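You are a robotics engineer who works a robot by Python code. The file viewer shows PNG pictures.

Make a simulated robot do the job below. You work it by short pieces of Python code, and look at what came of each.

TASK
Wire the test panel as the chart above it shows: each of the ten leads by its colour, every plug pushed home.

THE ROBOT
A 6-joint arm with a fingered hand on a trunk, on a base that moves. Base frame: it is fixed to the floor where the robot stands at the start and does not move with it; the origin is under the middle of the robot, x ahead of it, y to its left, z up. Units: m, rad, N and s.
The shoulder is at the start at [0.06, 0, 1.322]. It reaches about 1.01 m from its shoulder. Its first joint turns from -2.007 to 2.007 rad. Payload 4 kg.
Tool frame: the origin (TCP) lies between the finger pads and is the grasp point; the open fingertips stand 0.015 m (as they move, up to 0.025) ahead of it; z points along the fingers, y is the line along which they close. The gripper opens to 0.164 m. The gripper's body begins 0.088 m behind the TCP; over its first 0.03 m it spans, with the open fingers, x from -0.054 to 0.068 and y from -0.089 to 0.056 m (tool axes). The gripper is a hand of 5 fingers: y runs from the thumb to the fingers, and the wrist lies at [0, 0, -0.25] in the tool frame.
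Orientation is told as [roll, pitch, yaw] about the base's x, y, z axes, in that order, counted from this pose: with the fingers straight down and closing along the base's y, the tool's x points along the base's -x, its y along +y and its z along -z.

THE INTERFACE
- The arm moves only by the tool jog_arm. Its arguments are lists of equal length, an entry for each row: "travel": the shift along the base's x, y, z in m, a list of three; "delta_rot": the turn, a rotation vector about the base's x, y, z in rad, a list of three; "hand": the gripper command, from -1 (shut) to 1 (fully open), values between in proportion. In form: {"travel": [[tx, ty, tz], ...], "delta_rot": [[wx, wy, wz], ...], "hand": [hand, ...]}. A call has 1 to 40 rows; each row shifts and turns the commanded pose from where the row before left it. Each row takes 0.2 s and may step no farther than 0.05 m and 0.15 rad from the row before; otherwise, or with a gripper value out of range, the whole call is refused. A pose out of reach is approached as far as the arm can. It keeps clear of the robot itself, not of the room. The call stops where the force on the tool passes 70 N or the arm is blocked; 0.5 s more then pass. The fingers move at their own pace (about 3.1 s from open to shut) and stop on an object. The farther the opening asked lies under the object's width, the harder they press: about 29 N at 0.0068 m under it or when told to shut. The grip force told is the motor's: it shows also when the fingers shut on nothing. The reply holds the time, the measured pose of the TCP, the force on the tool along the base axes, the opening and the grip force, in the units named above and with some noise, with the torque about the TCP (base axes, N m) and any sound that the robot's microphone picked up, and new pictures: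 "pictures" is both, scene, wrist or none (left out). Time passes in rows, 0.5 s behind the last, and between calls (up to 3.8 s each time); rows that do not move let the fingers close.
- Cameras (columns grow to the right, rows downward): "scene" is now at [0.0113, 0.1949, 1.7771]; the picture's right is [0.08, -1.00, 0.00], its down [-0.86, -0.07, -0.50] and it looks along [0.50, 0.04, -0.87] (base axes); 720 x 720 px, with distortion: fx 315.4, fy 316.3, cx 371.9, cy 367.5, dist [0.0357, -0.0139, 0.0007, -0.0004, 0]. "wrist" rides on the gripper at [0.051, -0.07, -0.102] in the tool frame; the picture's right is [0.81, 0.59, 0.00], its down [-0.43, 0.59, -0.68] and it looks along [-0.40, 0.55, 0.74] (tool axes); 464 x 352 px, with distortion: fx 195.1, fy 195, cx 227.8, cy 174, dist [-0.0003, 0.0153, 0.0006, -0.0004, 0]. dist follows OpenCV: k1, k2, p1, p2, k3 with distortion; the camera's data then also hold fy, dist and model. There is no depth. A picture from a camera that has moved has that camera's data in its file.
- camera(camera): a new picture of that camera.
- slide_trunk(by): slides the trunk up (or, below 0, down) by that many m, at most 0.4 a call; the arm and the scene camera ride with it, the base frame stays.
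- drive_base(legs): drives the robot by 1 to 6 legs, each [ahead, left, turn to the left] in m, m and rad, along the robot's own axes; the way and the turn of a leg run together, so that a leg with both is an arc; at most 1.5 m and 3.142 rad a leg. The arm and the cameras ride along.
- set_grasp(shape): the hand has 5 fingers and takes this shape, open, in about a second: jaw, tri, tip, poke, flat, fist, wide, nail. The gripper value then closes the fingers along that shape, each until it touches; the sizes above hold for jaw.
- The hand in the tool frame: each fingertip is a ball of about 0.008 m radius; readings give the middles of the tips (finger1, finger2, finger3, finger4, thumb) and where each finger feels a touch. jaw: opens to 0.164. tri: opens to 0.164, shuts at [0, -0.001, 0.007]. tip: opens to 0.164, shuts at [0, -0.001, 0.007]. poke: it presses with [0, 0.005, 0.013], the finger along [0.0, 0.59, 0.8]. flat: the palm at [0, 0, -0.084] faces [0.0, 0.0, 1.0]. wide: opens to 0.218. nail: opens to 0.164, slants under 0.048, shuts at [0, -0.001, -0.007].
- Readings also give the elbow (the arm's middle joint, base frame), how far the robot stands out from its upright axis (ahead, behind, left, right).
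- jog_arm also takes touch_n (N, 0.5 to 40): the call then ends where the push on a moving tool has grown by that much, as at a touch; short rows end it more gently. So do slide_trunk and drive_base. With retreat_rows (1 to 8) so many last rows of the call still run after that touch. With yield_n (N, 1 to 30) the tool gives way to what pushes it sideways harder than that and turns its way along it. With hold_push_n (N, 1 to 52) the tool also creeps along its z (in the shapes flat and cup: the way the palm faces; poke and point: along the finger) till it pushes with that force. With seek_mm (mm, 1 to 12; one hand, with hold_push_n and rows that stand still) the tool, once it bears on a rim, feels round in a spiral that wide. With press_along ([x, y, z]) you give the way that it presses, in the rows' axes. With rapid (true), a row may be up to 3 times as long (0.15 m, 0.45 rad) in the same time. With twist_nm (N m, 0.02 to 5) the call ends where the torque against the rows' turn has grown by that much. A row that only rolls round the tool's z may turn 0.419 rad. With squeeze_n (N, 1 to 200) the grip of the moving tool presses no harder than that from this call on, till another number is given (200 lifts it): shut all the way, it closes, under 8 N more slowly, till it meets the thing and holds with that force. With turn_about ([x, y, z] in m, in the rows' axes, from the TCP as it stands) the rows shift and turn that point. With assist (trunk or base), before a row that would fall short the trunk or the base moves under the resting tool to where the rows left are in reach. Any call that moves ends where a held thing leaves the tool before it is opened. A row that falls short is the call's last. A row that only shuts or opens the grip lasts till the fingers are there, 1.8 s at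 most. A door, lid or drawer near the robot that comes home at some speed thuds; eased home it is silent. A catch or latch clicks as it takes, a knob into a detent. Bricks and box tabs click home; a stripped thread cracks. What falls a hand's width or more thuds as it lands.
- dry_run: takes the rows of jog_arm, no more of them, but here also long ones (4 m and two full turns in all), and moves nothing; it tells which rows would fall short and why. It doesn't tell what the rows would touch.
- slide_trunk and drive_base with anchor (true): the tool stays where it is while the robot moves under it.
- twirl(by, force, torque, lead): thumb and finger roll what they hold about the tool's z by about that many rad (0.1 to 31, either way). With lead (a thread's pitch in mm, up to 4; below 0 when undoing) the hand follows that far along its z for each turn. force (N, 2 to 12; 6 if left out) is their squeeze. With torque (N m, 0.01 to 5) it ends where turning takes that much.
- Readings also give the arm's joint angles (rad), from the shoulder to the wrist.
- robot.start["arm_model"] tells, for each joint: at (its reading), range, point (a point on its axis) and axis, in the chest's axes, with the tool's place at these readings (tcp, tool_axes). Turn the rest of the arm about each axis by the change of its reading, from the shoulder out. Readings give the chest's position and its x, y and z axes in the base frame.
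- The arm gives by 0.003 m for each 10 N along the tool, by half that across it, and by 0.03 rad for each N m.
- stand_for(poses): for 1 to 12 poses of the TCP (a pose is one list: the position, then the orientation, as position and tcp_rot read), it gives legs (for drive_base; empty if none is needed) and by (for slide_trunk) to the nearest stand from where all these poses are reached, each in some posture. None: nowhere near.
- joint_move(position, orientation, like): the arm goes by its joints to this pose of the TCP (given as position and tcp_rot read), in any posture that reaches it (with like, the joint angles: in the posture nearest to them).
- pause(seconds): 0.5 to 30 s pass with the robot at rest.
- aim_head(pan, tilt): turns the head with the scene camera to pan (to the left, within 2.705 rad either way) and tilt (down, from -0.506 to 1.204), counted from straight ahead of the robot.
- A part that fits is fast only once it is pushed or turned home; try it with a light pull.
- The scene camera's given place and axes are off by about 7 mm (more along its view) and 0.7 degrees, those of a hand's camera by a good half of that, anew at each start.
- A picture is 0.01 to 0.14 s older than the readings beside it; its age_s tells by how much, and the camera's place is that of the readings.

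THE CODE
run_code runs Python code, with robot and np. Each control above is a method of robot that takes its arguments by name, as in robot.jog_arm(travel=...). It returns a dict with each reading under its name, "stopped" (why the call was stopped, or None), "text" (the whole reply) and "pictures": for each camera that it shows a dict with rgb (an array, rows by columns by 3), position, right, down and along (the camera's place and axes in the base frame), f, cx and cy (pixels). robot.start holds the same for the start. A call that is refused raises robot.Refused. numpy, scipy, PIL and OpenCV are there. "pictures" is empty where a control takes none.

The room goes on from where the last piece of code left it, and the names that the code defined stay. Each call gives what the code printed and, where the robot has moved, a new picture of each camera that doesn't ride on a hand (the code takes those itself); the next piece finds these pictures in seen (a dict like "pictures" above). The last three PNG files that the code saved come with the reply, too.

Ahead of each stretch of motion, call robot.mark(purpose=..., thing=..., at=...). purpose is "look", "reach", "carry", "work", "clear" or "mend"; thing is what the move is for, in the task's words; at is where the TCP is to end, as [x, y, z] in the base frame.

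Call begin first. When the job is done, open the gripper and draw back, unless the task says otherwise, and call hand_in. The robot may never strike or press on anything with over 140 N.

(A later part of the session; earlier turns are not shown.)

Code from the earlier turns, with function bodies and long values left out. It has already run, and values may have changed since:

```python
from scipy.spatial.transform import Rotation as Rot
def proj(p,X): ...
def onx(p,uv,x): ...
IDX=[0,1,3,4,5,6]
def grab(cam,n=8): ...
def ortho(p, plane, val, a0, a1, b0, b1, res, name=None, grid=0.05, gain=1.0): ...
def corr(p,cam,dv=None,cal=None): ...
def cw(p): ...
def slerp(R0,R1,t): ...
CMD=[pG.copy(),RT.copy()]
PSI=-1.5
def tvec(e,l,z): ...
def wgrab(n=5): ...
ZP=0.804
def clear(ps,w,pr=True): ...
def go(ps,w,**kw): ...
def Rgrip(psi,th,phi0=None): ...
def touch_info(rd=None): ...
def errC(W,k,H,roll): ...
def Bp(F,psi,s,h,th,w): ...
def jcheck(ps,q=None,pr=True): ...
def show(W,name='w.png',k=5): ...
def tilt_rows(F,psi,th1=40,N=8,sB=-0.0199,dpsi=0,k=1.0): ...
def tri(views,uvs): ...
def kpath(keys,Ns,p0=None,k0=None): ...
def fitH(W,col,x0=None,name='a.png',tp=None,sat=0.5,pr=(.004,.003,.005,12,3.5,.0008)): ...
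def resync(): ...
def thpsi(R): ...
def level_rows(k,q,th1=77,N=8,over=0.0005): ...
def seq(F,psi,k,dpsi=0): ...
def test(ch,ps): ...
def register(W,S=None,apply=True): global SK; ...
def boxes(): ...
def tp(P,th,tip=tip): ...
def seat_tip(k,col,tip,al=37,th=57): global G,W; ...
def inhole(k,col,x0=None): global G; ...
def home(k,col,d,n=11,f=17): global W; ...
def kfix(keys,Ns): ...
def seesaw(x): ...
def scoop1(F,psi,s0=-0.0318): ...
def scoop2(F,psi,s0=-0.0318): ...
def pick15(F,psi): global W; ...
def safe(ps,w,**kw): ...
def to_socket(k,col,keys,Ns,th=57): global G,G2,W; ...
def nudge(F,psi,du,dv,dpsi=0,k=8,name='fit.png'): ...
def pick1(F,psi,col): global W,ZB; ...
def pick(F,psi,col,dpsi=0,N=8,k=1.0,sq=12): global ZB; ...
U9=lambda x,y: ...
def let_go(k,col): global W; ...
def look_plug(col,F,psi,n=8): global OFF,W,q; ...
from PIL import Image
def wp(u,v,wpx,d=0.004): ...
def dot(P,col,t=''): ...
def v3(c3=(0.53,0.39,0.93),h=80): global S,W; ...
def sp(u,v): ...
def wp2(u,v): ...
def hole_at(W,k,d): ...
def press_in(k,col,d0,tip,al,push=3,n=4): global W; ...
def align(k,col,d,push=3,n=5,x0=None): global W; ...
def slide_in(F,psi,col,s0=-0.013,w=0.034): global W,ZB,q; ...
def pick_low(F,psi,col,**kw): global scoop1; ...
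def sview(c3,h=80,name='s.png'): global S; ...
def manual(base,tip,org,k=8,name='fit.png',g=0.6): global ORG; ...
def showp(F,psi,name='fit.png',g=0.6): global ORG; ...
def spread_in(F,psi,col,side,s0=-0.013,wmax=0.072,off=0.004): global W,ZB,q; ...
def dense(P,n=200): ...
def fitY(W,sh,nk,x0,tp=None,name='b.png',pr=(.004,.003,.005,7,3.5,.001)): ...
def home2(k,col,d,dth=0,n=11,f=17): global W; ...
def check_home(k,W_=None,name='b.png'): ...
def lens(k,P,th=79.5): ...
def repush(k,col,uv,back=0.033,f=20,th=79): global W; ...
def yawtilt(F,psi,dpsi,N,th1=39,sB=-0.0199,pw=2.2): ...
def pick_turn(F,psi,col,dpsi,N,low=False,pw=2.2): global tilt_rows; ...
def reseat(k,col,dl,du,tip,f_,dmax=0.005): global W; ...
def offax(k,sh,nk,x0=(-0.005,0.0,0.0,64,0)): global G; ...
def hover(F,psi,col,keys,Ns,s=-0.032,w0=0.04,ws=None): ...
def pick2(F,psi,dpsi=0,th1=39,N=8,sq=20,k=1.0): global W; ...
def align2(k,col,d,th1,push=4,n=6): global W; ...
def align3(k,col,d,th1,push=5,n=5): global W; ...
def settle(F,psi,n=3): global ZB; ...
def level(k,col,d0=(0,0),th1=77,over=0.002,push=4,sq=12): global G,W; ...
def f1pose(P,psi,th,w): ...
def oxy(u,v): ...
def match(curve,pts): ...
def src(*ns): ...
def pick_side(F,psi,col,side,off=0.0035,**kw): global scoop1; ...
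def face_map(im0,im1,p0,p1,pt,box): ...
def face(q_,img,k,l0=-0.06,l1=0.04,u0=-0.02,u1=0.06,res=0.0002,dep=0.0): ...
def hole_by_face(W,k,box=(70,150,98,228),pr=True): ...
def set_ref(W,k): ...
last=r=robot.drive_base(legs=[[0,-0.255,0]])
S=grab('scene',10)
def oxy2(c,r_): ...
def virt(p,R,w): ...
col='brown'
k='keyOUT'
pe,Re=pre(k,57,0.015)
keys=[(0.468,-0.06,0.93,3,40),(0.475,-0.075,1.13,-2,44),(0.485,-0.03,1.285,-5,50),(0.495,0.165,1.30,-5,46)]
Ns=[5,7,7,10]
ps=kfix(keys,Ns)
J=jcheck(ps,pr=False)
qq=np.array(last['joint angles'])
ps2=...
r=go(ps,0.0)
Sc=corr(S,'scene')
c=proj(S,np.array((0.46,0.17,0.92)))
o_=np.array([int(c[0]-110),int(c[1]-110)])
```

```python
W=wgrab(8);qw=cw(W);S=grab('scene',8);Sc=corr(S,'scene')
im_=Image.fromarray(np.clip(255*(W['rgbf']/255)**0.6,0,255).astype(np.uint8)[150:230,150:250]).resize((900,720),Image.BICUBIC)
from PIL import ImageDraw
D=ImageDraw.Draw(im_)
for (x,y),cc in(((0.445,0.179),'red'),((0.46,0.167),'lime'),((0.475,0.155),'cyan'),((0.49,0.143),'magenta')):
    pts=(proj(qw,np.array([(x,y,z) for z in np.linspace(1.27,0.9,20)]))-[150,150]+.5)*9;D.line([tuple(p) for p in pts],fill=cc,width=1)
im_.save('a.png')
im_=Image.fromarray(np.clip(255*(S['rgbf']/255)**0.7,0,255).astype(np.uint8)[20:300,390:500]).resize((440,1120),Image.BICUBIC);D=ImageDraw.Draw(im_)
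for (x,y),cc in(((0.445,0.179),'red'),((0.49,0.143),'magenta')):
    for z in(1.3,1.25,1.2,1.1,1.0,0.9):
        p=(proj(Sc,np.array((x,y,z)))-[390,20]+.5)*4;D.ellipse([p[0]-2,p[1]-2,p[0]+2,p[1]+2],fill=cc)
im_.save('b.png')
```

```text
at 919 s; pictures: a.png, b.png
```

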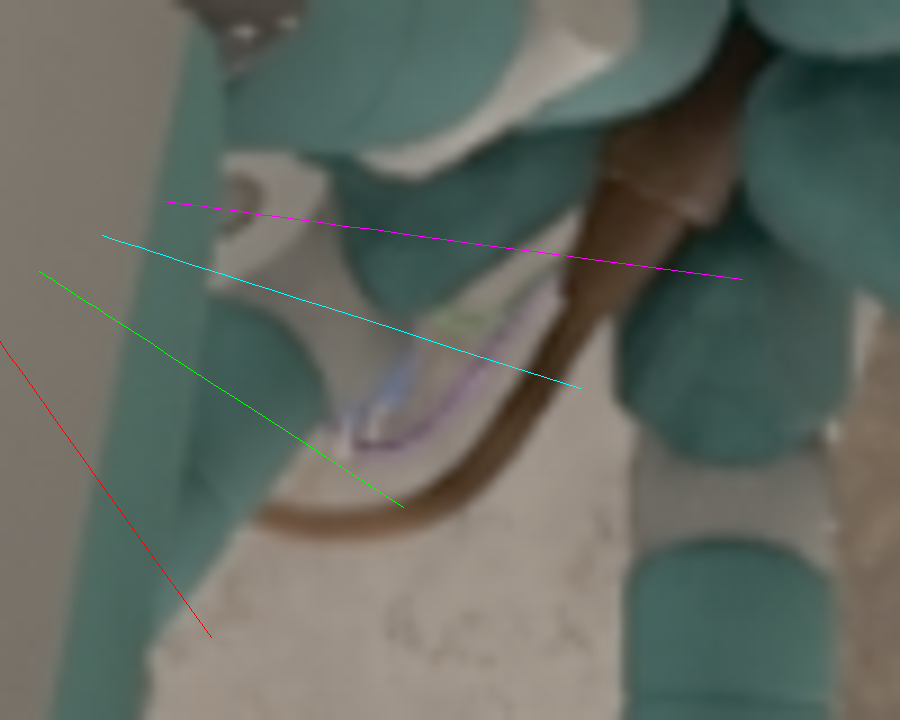

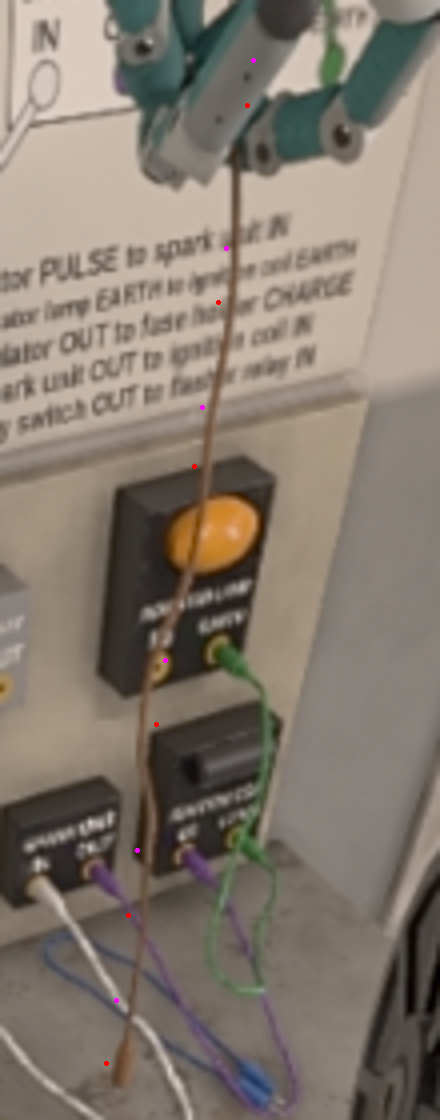

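```python
resync()
keys=[(0.491,0.163,1.24,-5,37),(0.415,0.168,1.15,-5,23),(0.418,0.18,1.08,-2,21),(0.505,0.245,1.02,4,40)]
print(to_socket(k,'brown',keys,[4,7,4,6,6]));sview((0.46,0.2,0.86),h=70)
```

```text
clearance mm {} of 27
rows 27 max joint step 0.22 ik err 0.0000 q end [ 0.28 -0.09  2.24  1.52  0.21  0.23] j5 min 0.21 j6 0.23 1.33
   cmd-meas mm [-0.1 -1.5  2.2] rot mrad [4. 3. 2.]
[0.5977, 0.2917, 0.9919] [-0.9, -0.5, 0.0] None
T [-10.9 -10.6   3.3] [-9.8  9.9  2.5] r [15.8 10.  15.2 14.  11.9] g 12.3 | o1 [-2.5 -1.  10.2] | o2 [-0.9  3.9  3. ] | o3 [ 1.5  5.1 -1.2] | o4 [ 1.2 -4.8  0.1] | o5 [-2.9 -5.3  2.1]
ring [ 0.2 -0.1] [0.2  0.11] 51 hole [ 0.2 -0. ] 36
refine ['keyOUT'] [-0.1  0.   0.  -0.  -0.  -0. ] max res 0.0
shoulder [-7.1  0.7 -0.4] alpha 41.3 yaw 1.8 D 11.8 tip [22.2  1.9 25.3] sd [1.3 1.1 1.6] a 17.6 [ 0.6 -0.2  0.8 -2.1 -0.1] dil 0.71
shoulder [-5.   0.1  1. ] alpha 41.0 yaw 4.0 D 11.9 tip [24.3  2.9 26.5] sd up 1.8 lat 2.0 a_pair 27.8 below 4.9 6 [ 0.1 -1.4  0.  -3.1]
True
at 925 s; pictures: scene, a.png, w.png, s.png
```

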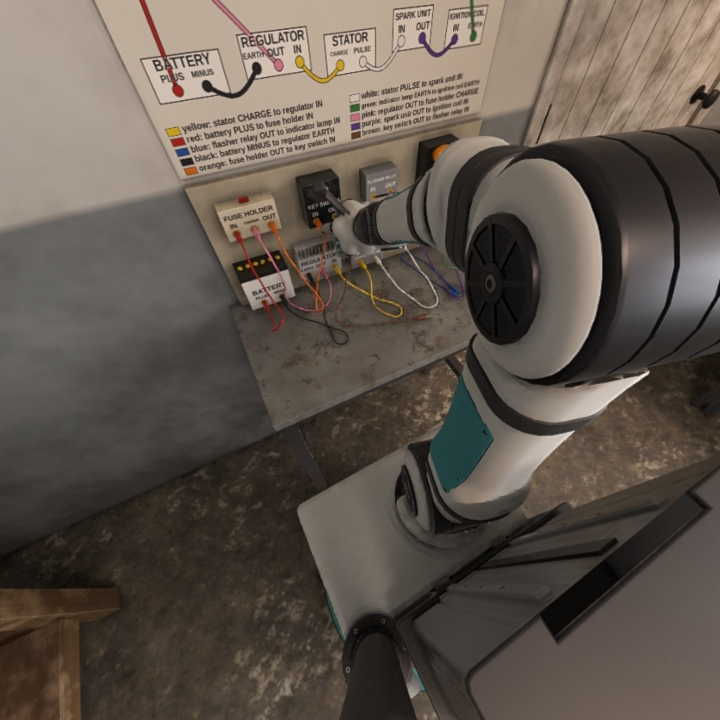

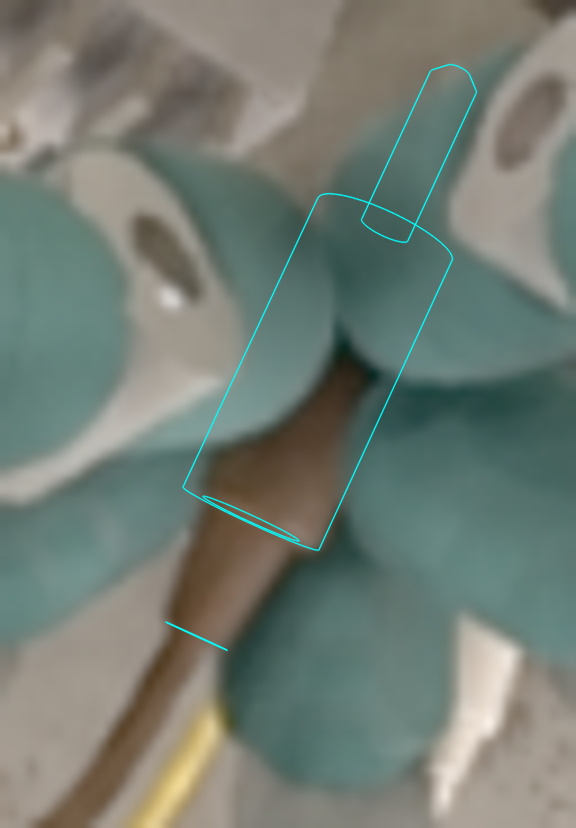

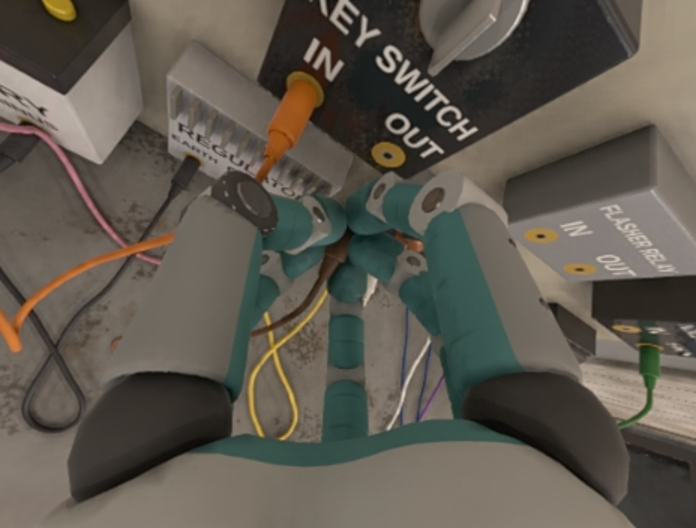

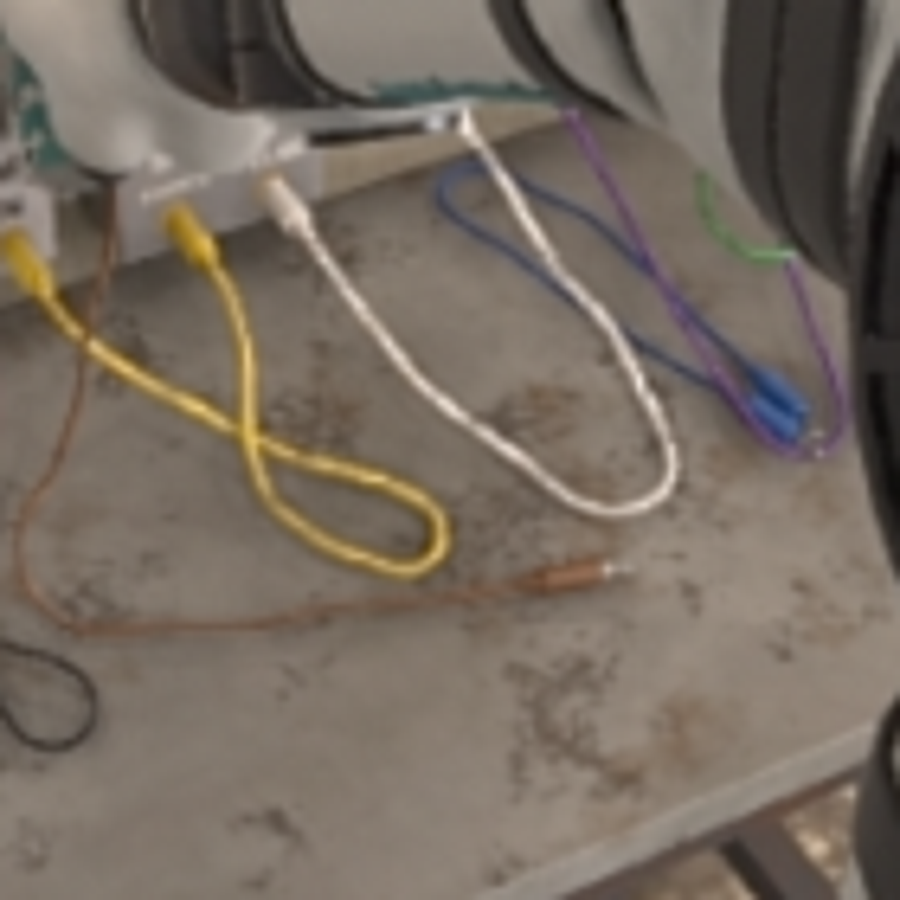

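```python
set_ref(W,k);tip=tvec(.0228,.0015,.0256);print(seat_tip(k,col,tip,al=41,th=57))
```

```text
clearance mm {'keyIN': (np.float64(6.0), 6), 'keybarrel': (np.float64(9.7), 6)} of 7
rows 7 max joint step 0.07 ik err 0.0000 q end [ 0.27 -0.04  2.18  1.44  0.21  0.3 ] j5 min 0.21 j6 0.25 0.3
   cmd-meas mm [-0.  -1.6  0.9] rot mrad [3. 1. 4.]
[0.6145, 0.2887, 0.9982] [-1.8, 0.4, -1.4] stopped in row 7: 
T [-10.8 -10.2   4.3] [-11.1  10.8   2.7] r [15.8 10.  14.8 15.5 11.9] g 11.0 | o1 [-1.4 -0.7 10. ] | o2 [-0.8  4.1  2.9] | o3 [ 1.9  4.9 -1.7] | o4 [ 1.5 -5.4 -0.5] | o5 [-2.1 -4.2  1.9]
ring [ 0.1 -0.2] [0.27 0.18] 24 hole [1.  4.4] 10
refine ['keyOUT'] [-0.1  0.1  0.  -0.  -0.  -0. ] max res 0.0
tip: in 1.7 up 1.8 left 1.1 | if on the face: up 4.0 left 2.1 | if at hole height: in 3.0 left 0.3 | B back 35.3 up -13.9 left -0.0 | plug pitch 15.8 yaw -0.2
True
at 927 s; pictures: scene, b.png, a.png
```

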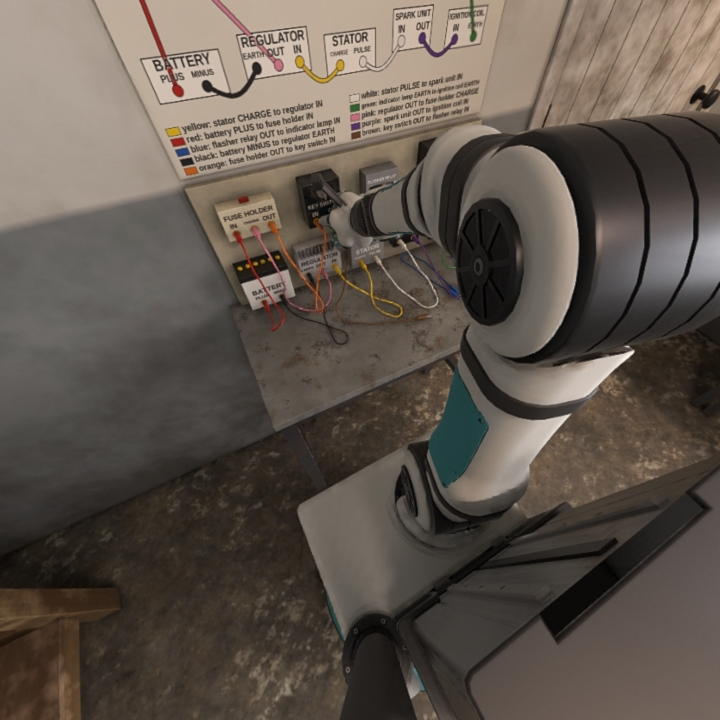

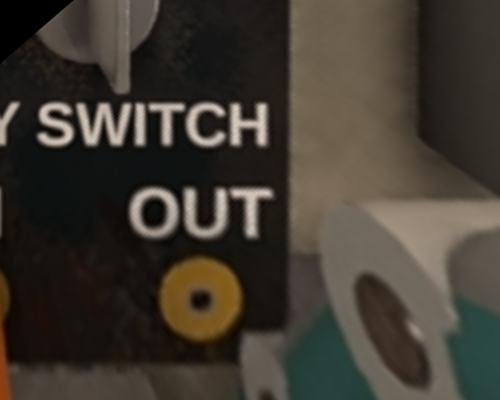

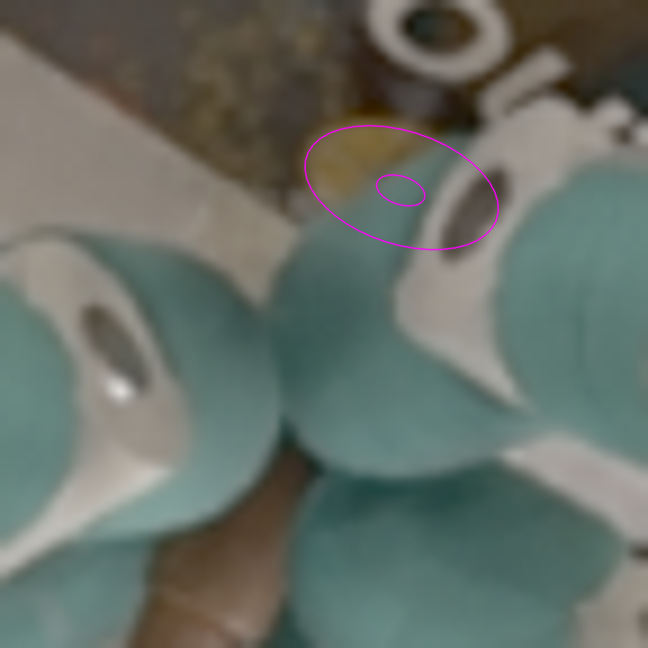

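```python
W=wgrab(8);B=hole_by_face(W,k,box=(92,245,30,175));G=fitH(W,col,[-0.005,0.001,0.0,42,0]);errC(W,k,G,0);errC(W,k,dict(tip=tip,f=G['f']),0)
```

```text
match 0.94 [-2 -1] [-0.3 -0.4]
refine ['keyOUT'] [ 0.2  0.2  0.  -0.1  0.1  0. ] max res 0.1
shoulder [-7.7  0.6 -0.7] alpha 40.8 yaw 2.1 D 11.8 tip [21.8  2.1 24.8] sd [1.2 1.  1.5] a 16.9 [ 0.6 -0.2  0.5 -0.8 -0.2] dil 0.71
tip: in 0.4 up 1.5 left 1.3 | if on the face: up 2.0 left 1.6 | if at hole height: in 1.4 left 0.7 | B back 35.3 up -13.8 left -0.3 | plug pitch 16.0 yaw 1.9
tip: in 1.6 up 1.9 left 0.8 | if on the face: up 4.1 left 1.8 | if at hole height: in 3.0 left -0.1 | B back 35.3 up -13.8 left -0.3 | plug pitch 16.0 yaw 1.9
at 927 s; pictures: a.png
```

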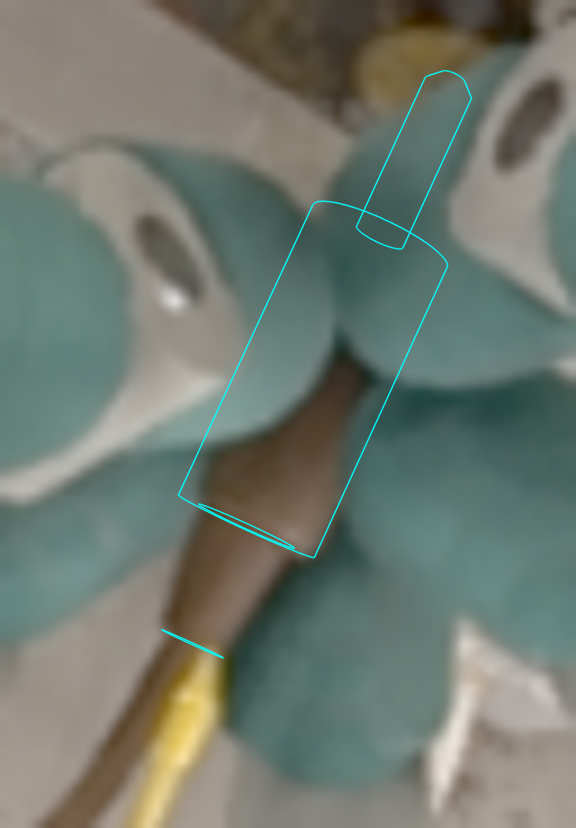

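```python
print(level(k,col,(-0.0009,-0.0017),over=0.006,th1=77,sq=10));B=hole_by_face(W,k,box=(92,245,30,175))
```

```text
shift [-0.  -0.1  7.5]
   cmd-meas mm [0. 0. 0.] rot mrad [-1. -2.  7.]
[0.6168, 0.2895, 1.0062] [-3.1, 1.3, -0.8] None 0.0257
T [-9.3 -9.6  1.8] [-9.6  9.7  3. ] r [10.6 10.  13.4 13.6 12.4] g 10.0 | o2 [-0.2  5.3  0.4] | o3 [ 3.9  5.2 -0.6] | o4 [ 4.4 -2.7 -1.6] | o5 [-3.1 -4.6 -1. ]
ring [0.5 0.4] [0.76 0.21] 12 hole [0.3 4.6] 5
refine ['keyOUT'] [-0.2 -0.2 -0.   0.1 -0.1 -0. ] max res 0.2
tip: in -1.0 up 18.9 left 1.5 | if on the face: up 18.3 left 1.1 | if at hole height: in 26.9 left -10.8 | B back 30.2 up -5.3 left -0.2 | plug pitch 33.8 yaw 1.8
True
match 0.97 [2 1] [0.3 0.4]
refine ['keyOUT'] [-0.2 -0.3 -0.   0.1 -0.1 -0. ] max res 0.1
at 930 s; pictures: scene, a.png
```

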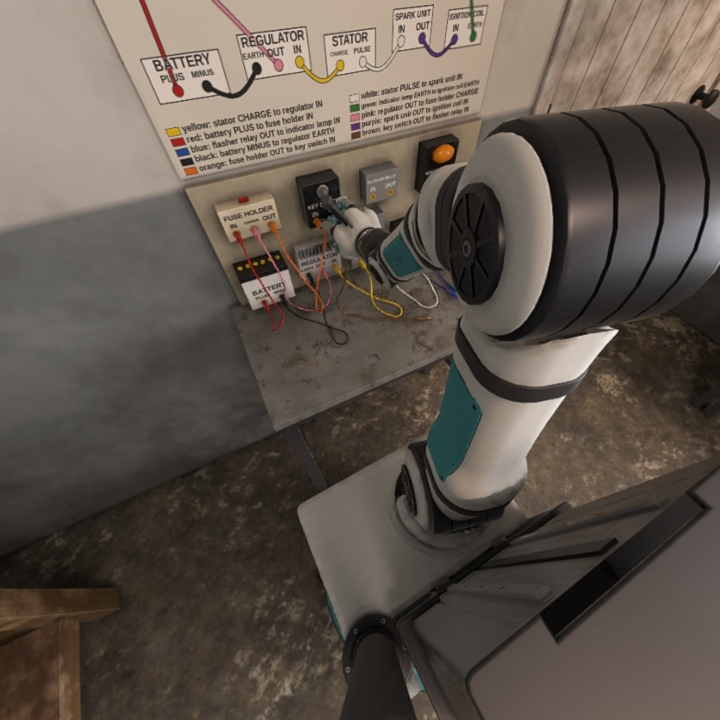

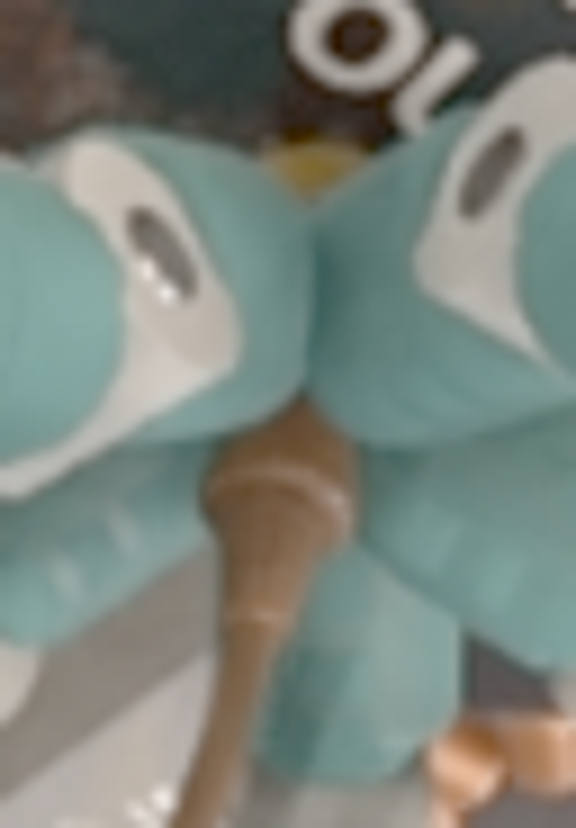

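```python
d=offax(k,U9(277,510),U9(253,634),x0=(-0.003,0,0,72,0));print(d*1e3)
if np.linalg.norm(d)<0.003: print(home2(k,col,d,dth=2,n=13,f=20))
```

```text
shoulder [-3.2  1.2 -4.1] alpha 82.0 yaw -1.9 D 12.0 tip [ 2.2 -0.1 34.5] a 18.4 [ 0.  -0.3  0.7 -0.8  0.7 -1.   1.3  0.9 -1.3  0.3 -0.3]
shoulder back 35.1 up 2.4 left 0.9
tip: in 3.7 up -0.9 left -0.5 | if on the face: up 2.2 left 1.1 | if at hole height: in 2.7 left -0.1 | B back 30.1 up -5.2 left -0.2 | plug pitch -5.1 yaw -2.3
[-0.0245 -0.9364 -2.3831]
theta 76.5 78.5
   cmd-meas mm [0. 0. 0.] rot mrad [ 1. 11. -4.]
[0.6273, 0.2889, 1.0041] [-21.1, 3.2, 0.1] None HEARD snap
T [-7.8 -9.1  1.9] [-8.8  8.9  1.3] r [ 8.8  9.9 12.  12.5 11.2] g 15.5 | o1 [-3.4 -2.  -0.5] | o2 [-0.4  5.3  0.9] | o3 [ 3.7  4.5 -0.8] | o4 [ 3.9 -3.5 -0.7] | o5 [-3.1 -4.5  1.8]
True
at 933 s; pictures: scene, b.png
```

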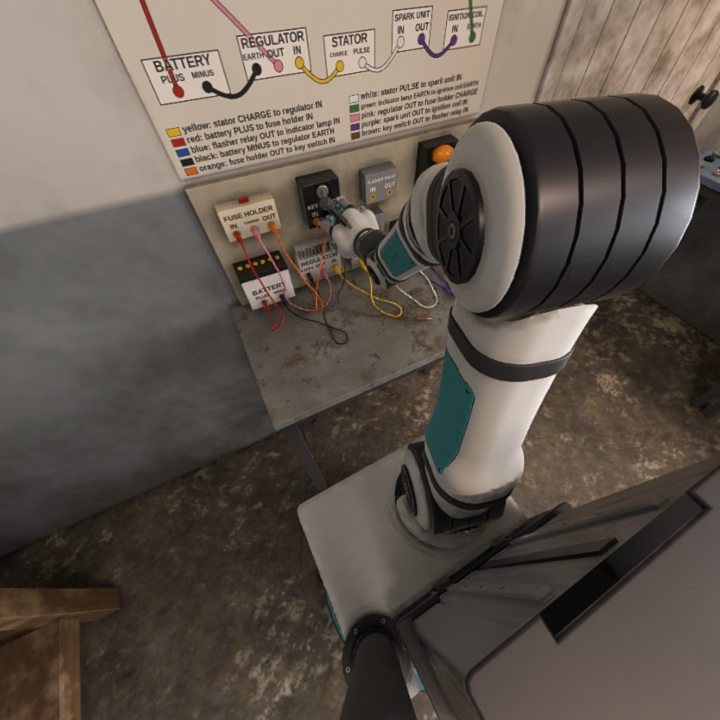

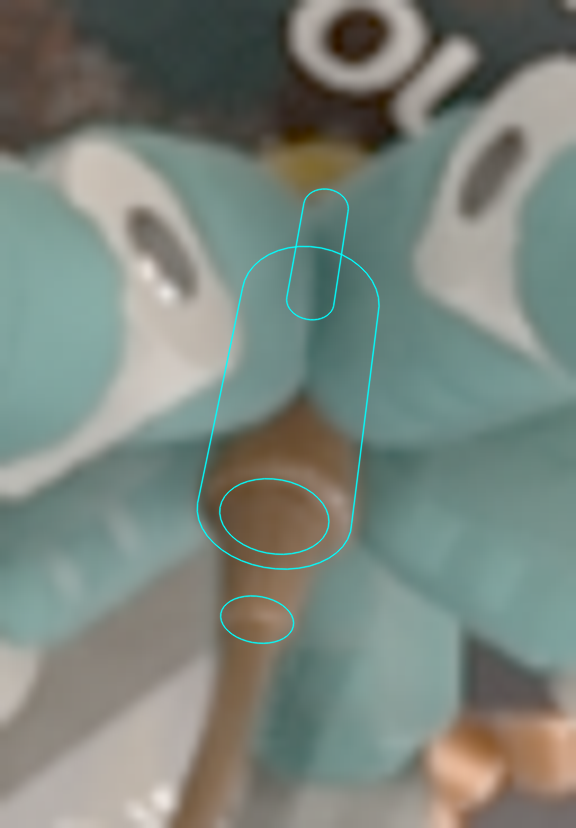

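```python
let_go(k,col);touch_info();v3((0.47,0.22,0.86),h=70);print(CMD[0],thpsi(CMD[1]),last['joint angles']);Sc=corr(S,'scene');ortho(Sc,'z',0.802,0.0,0.44,0.29,0.62,0.0005,'o.png',gain=1.3)
```

```text
cmd-meas mm [-1.5 -0.1 -1.3] rot mrad [-3.  9.  3.]
[0.6041, 0.2889, 1.0094] [0.4, -0.2, 0.2]
T [-18.6 -14.9   5.9] [-19.1  15.1   5.3] r [22.3 21.9 23.8 24.3 25. ] g 0.1
[0.6043 0.2909 1.0085] (np.float64(-1.445638583110249), np.float64(76.32078058737541)) [0.312, -0.047, 0.0, 2.384, 2.639, 0.586, -0.892]
at 934 s; pictures: scene, s.png, w.png, o.png
```

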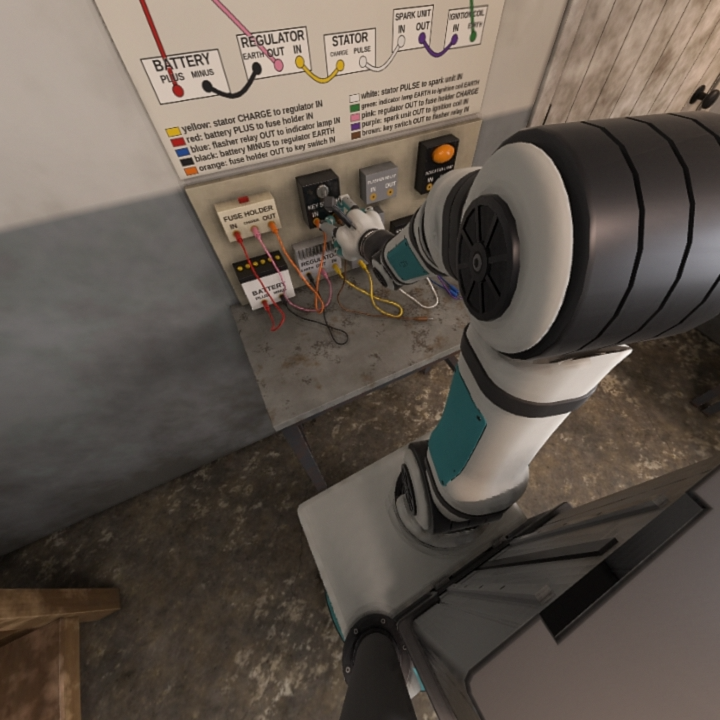

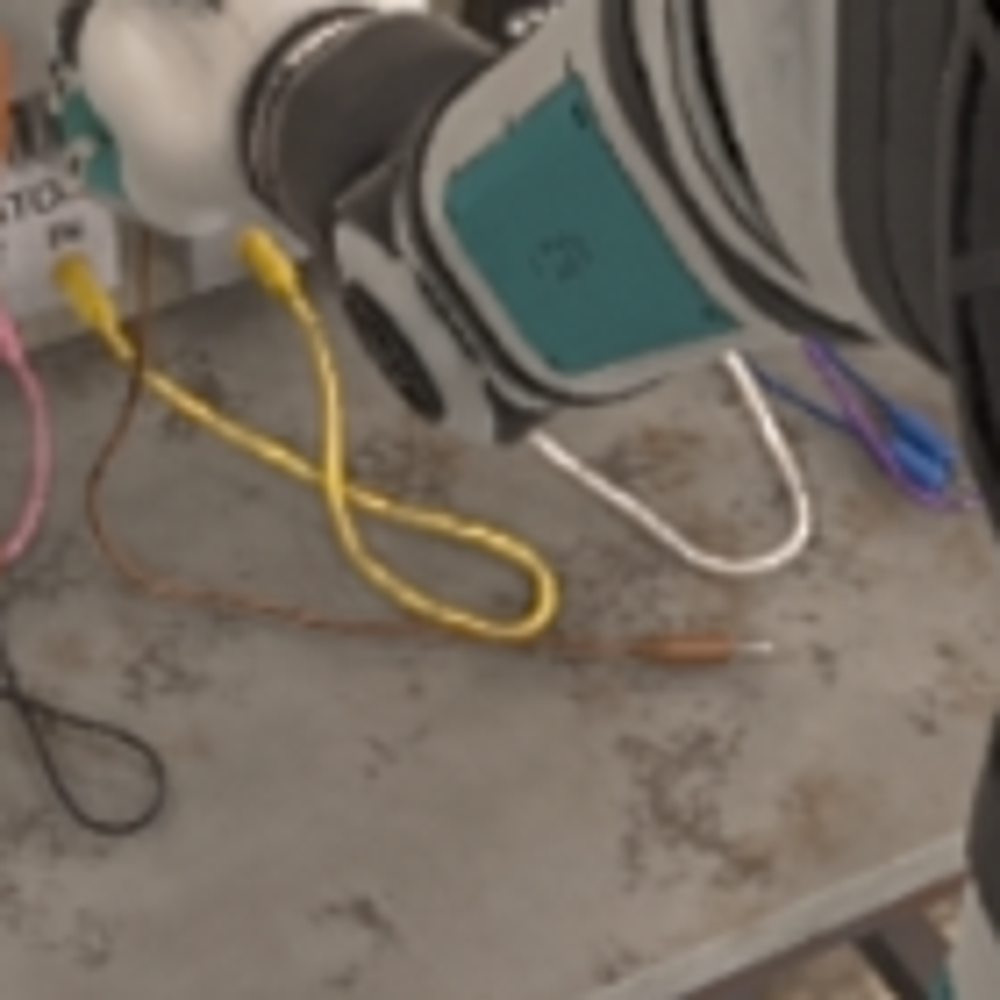

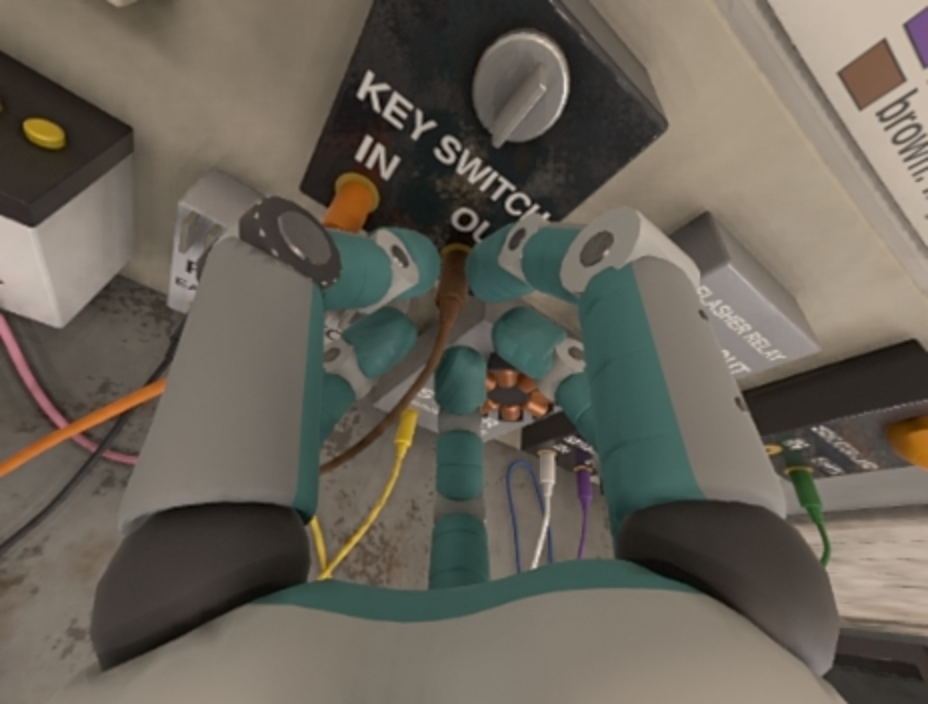

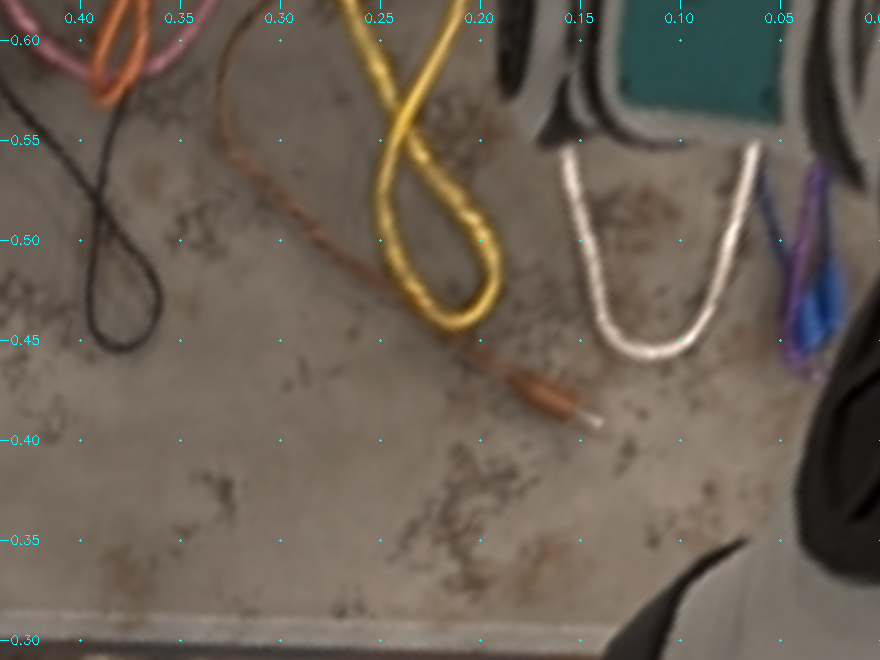

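```python
check_home('keyOUT',name='b.png')
F=np.array([0.4115,0.157,ZP]);psi=240.
ph,Rh=Bp(F,psi,-0.032,0.022,5,0.032)
keys=[(0.568,0.288,1.026,2,70),(0.505,0.255,1.025,22,38),(0.45,0.20,0.96,115,12),(*ph,psi,5)];Ns=[3,8,13,16]
ps=kfix(keys,Ns);print(safe(ps,0.04));J=jcheck(ps,pr=False);print(J[::3].round(2))
print([round(np.linalg.norm(Rot.from_matrix(b[1]@a[1].T).as_rotvec()),3) for a,b in zip(ps[:-1],ps[1:])])
qq=np.array(last['joint angles']);qq[IDX]=J[-1,:6];pp=scoop1(F,psi)+scoop2(F,psi)[0]+tilt_rows(F,psi,39,8)[0];J2=jcheck(pp,q=qq,pr=False);print(J2[[0,9,13,-1]].round(2));clear(pp,0.02)
```

```text
rows too long 0.18738851487113664 0.01818636050085808
False
[[ 0.31 -0.07  2.39  2.58  0.55 -0.84  0.    0.06]
 [ 0.41 -0.24  2.38  1.81  0.45 -0.16  0.    0.32]
 [ 0.5  -0.26  2.27  1.08  0.6   0.45  0.    0.19]
 [ 0.54 -0.18  2.11  0.74  0.84  0.62  0.    0.09]
 [ 0.56 -0.07  1.95  0.56  1.06  0.55  0.    0.07]
 [ 0.56  0.04  1.83  0.43  1.23  0.34  0.    0.08]
 [ 0.55  0.12  1.75  0.32  1.35  0.03  0.    0.11]
 [ 0.53  0.17  1.71  0.2   1.4  -0.36  0.    0.14]
 [ 0.5   0.2   1.74  0.08  1.38 -0.82  0.    0.16]
 [ 0.47  0.2   1.81 -0.01  1.29 -1.33  0.    0.17]
 [ 0.47  0.18  1.9  -0.08  1.16 -1.83  0.    0.16]
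 [ 0.47  0.18  1.98 -0.11  1.03 -2.28  0.    0.14]
 [ 0.48  0.18  2.03 -0.11  0.95 -2.6   0.    0.09]
 [ 0.49  0.18  2.05 -0.11  0.92 -2.72  0.    0.01]]
[np.float64(0.046), np.float64(0.062), np.float64(0.07), np.float64(0.075), np.float64(0.08), np.float64(0.083), np.float64(0.086), np.float64(0.088), np.float64(0.09), np.float64(0.092), np.float64(0.095), np.float64(0.099), np.float64(0.104), np.float64(0.11), np.float64(0.116), np.float64(0.123), np.float64(0.13), np.float64(0.137), np.float64(0.145), np.float64(0.152), np.float64(0.159), np.float64(0.166), np.float64(0.173), np.float64(0.18), np.float64(0.185), np.float64(0.187), np.float64(0.187), np.float64(0.185), np.float64(0.181), np.float64(0.175), np.float64(0.166), np.float64(0.155), np.float64(0.142), np.float64(0.126), np.float64(0.108), np.float64(0.088), np.float64(0.066), np.float64(0.041), np.float64(0.014)]
[[ 0.49  0.2   2.06 -0.11  0.89 -2.72  0.    0.02]
 [ 0.47  0.22  2.07 -0.2   0.87 -2.65  0.    0.03]
 [ 0.32  0.27  2.05 -0.5   0.98 -2.31  0.    0.09]
 [ 0.2   0.36  2.01 -0.72  1.14 -2.07  0.    0.04]]
clearance mm {'table': (np.float64(1.4), 17)} of 18
at 934 s; pictures: b.png
```

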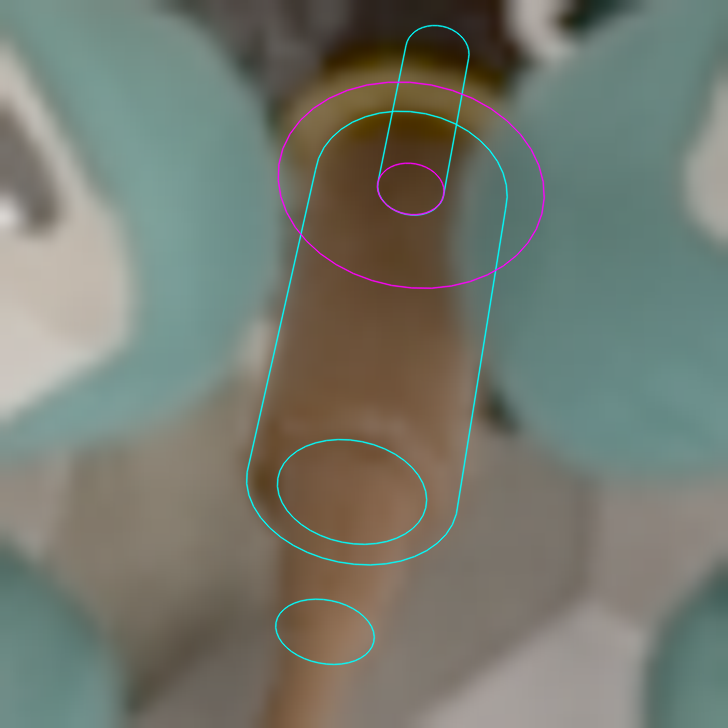

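```python
def smooth(keys,Ns,k0=None,p0=None,rs=0.14,ts=0.036,js=0.33,q0=None,ramp=3.0):
    """path through the keys, at an even pace within the row limits"""
    k0=thpsi(CMD[1]) if k0 is None else k0;st=(CMD[0].copy() if p0 is None else np.array(p0),Rgrip(*k0))
    D=[st]+kpath(keys,[4*n for n in Ns],p0=p0,k0=k0);J=jcheck(D,q=q0,pr=False)
    c=np.array([max(np.linalg.norm(Rot.from_matrix(b[1]@a[1].T).as_rotvec())/rs,np.linalg.norm(b[0]-a[0])/ts,np.abs(jb[:6]-ja[:6]).max()/js) for a,b,ja,jb in zip(D[:-1],D[1:],J[:-1],J[1:])])
    L=np.r_[0,np.cumsum(c)];N=int(np.ceil(L[-1]+ramp-1));v=np.minimum(1,np.minimum(np.arange(1,N+1),np.arange(N,0,-1))/ramp);s=np.cumsum(v)/v.sum()*L[-1];u=np.interp(s,L,np.arange(len(D)));out=[]
    for x in u:
        i=min(int(x),len(D)-2);t=x-i;out.append((D[i][0]+(D[i+1][0]-D[i][0])*t,slerp(D[i][1],D[i+1][1],t)))
    return out
keys=[(0.568,0.288,1.026,2,70),(0.505,0.255,1.025,25,36),(0.45,0.20,0.95,115,11),(*ph,psi,5)]
ps=smooth(keys,[3,8,13,16]);print(len(ps),safe(ps,0.04));print(np.array([np.r_[x[0],thpsi(x[1])] for x in ps]).round(3)[::3]);print(jcheck(ps,pr=False)[:,4].max())
```

```text
clearance mm {} of 38
rows 38 max joint step 0.32 ik err 0.0000 q end [ 0.49  0.18  2.05 -0.11  0.92 -2.72] j5 min 0.45 j6 -2.72 0.61
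38 True
[[   0.594    0.29     1.014   -0.608   74.82 ]
 [   0.549    0.284    1.033    4.732   64.775]
 [   0.516    0.268    1.034   15.395   46.955]
 [   0.498    0.247    1.019   31.999   30.548]
 [   0.482    0.23     1.001   53.244   20.747]
 [   0.468    0.216    0.982   76.096   15.458]
 [   0.456    0.206    0.963   99.369   12.415]
 [   0.447    0.197    0.943  122.757   10.402]
 [   0.44     0.19     0.923  146.182    8.864]
 [   0.433    0.184    0.902  169.624    7.615]
 [   0.428    0.178    0.881 -166.924    6.575]
 [   0.423    0.173    0.86  -143.465    5.705]
 [   0.419    0.169    0.841 -122.607    5.068]]
1.368817202236651
at 934 s; pictures: none, as the robot has not moved
```

```python
robot.mark(purpose='reach',thing='brown plug',at=ph.tolist())
r=go(ps,[0.04]*(len(ps)-8)+[0.032]*8,squeeze_n=20);print(r['position'],r['stopped'],r['contact_force'],r['joint angles']);touch_info()
F,psi=look_plug('brown',F,psi);show(W)
```

```text
cmd-meas mm [-0.2  2.6  1.6] rot mrad [ 7. -5.  8.]
[0.4185, 0.1661, 0.8372] None [0.7, 0.5, -0.1] [0.499, 0.188, 0.0, 2.042, -0.12, 0.918, -2.721]
T [-19.7 -13.9   6. ] [-18.5  13.    7. ] r [23.1 24.3 24.1 22.6 23.3] g 0.1
vis-cmd [ 1.2 -2.8 -2.2] OFF [ 1.2 -2.8 -2.2]
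plug brown [0.4144 0.1552 0.804 ] 241.4 sd [0.0001 0.0001 0.3224] (0.16, np.float64(0.59))
at 943 s; pictures: scene, fit.png, w.png
```

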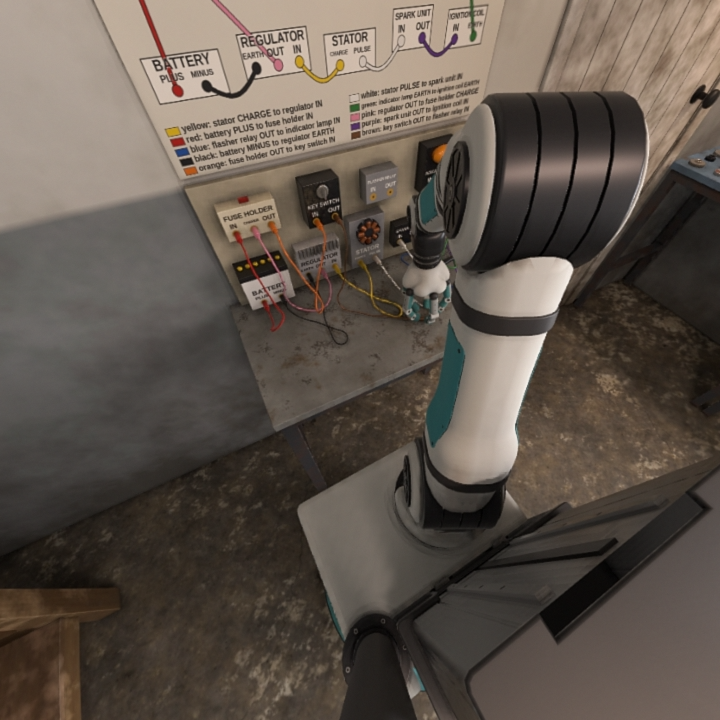

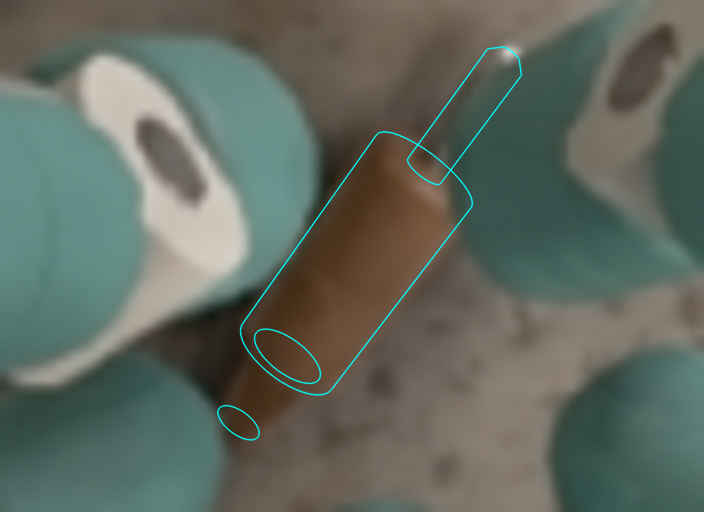

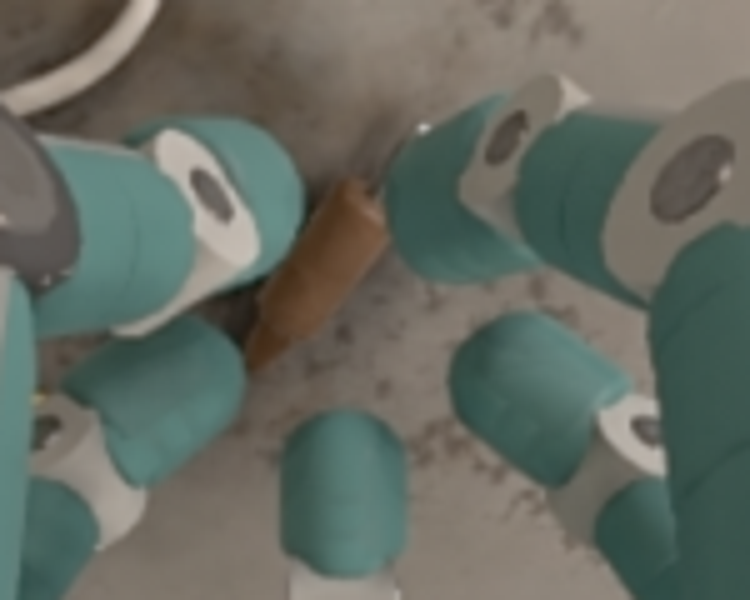

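```python
print(pick(F,psi,col,dpsi=0,N=8));v3((0.47,0.22,0.86),h=70)
```

```text
cmd-meas mm [ 1.6  0.5 -2. ] rot mrad [ 4. -6.  4.]
[0.4192, 0.1666, 0.8186] [0.5, -0.1, 0.0] 0.45
T [-19.7 -13.9   6. ] [-18.5  13.    7. ] r [23.1 24.3 24.1 22.6 23.3] g 0.0
   cmd-meas mm [ 2.1 -0.8 -1.3] rot mrad [ 4. -6.  4.]
[0.4187, 0.1679, 0.817] [-0.5, 0.7, 0.7] 0.43
T [-19.7 -13.9   6. ] [-18.5  13.    7. ] r [23.1 24.3 24.1 22.6 23.3] g 0.0
   cmd-meas mm [ 1.8 -0.5 -1.9] rot mrad [ 4. -3.  2.]
[0.419, 0.1676, 0.8167] [0.1, -0.4, 1.2] 1.45
T [-19.7 -13.9   6. ] [-19.   13.4   6.1] r [24.3 24.3 24.1 23.2 23.3] g 0.1 | o1 [-2.1 -0.9  9.4] | o4 [-1.2 -4.3 10. ]
   cmd-meas mm [ 1.8  1.4 -3. ] rot mrad [ 7. -6.  5.]
[0.419, 0.1657, 0.8169] [0.9, -0.5, 4.6] 4.48
T [-19.7 -13.9   6. ] [-19.3  14.1   6.9] r [24.3 24.3 24.1 23.9 23.3] g 0.0 | o1 [-2.5  1.   9.9] | o4 [-3.  -5.3  8.3]
   cmd-meas mm [ 2.  -0.9 -2. ] rot mrad [-2. -2.  5.]
[0.4155, 0.1619, 0.817] [0.2, -0.4, 1.0] 0.0288
T [-15.4 -11.6   4.5] [-14.3  12.1   5. ] r [17.9 17.2 19.3 18.7 17.7] g 4.4 | o1 [-4.2 -0.5  6.2] | o3 [1.9 6.2 0.5] | o4 [-0.2 -7.  -0.2]
clearance mm {'table': (np.float64(-2.2), 7)} of 8
rows 8 max joint step 0.09 ik err 0.0000 q end [ 0.2   0.36  2.02 -0.73  1.12 -2.07] j5 min 0.87 j6 -2.6 -2.07
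   cmd-meas mm [-0.  -1.1 -1.8] rot mrad [-1.  0.  7.]
[0.4206, 0.1677, 0.8222] [-1.2, -0.9, 0.0] 0.0285 None
T [-13.3 -10.8   4.1] [-12.6  10.9   3.7] r [16.2 13.4 17.1 16.7 15.8] g 6.1 | o1 [-3.1 -0.2  8.7] | o3 [ 2.5  4.8 -1.5] | o4 [ 1.6 -6.7  0.4]
   cmd-meas mm [ 0.1 -1.1 -1.4] rot mrad [-2. -1.  8.]
[0.4205, 0.1677, 0.8221] [1.1, -0.1, -0.6] 0.0267
T [-11.1 -11.    3.4] [-11.2  10.8   2.6] r [16.2  9.5 15.7 15.6 12.3] g 12.3 | o1 [-3.8 -0.3  8.5] | o2 [-0.3  1.5  6.3] | o3 [ 1.4  4.8 -1.4] | o4 [ 1.1 -4.  -0.2]
True
at 952 s; pictures: scene, s.png, w.png
```

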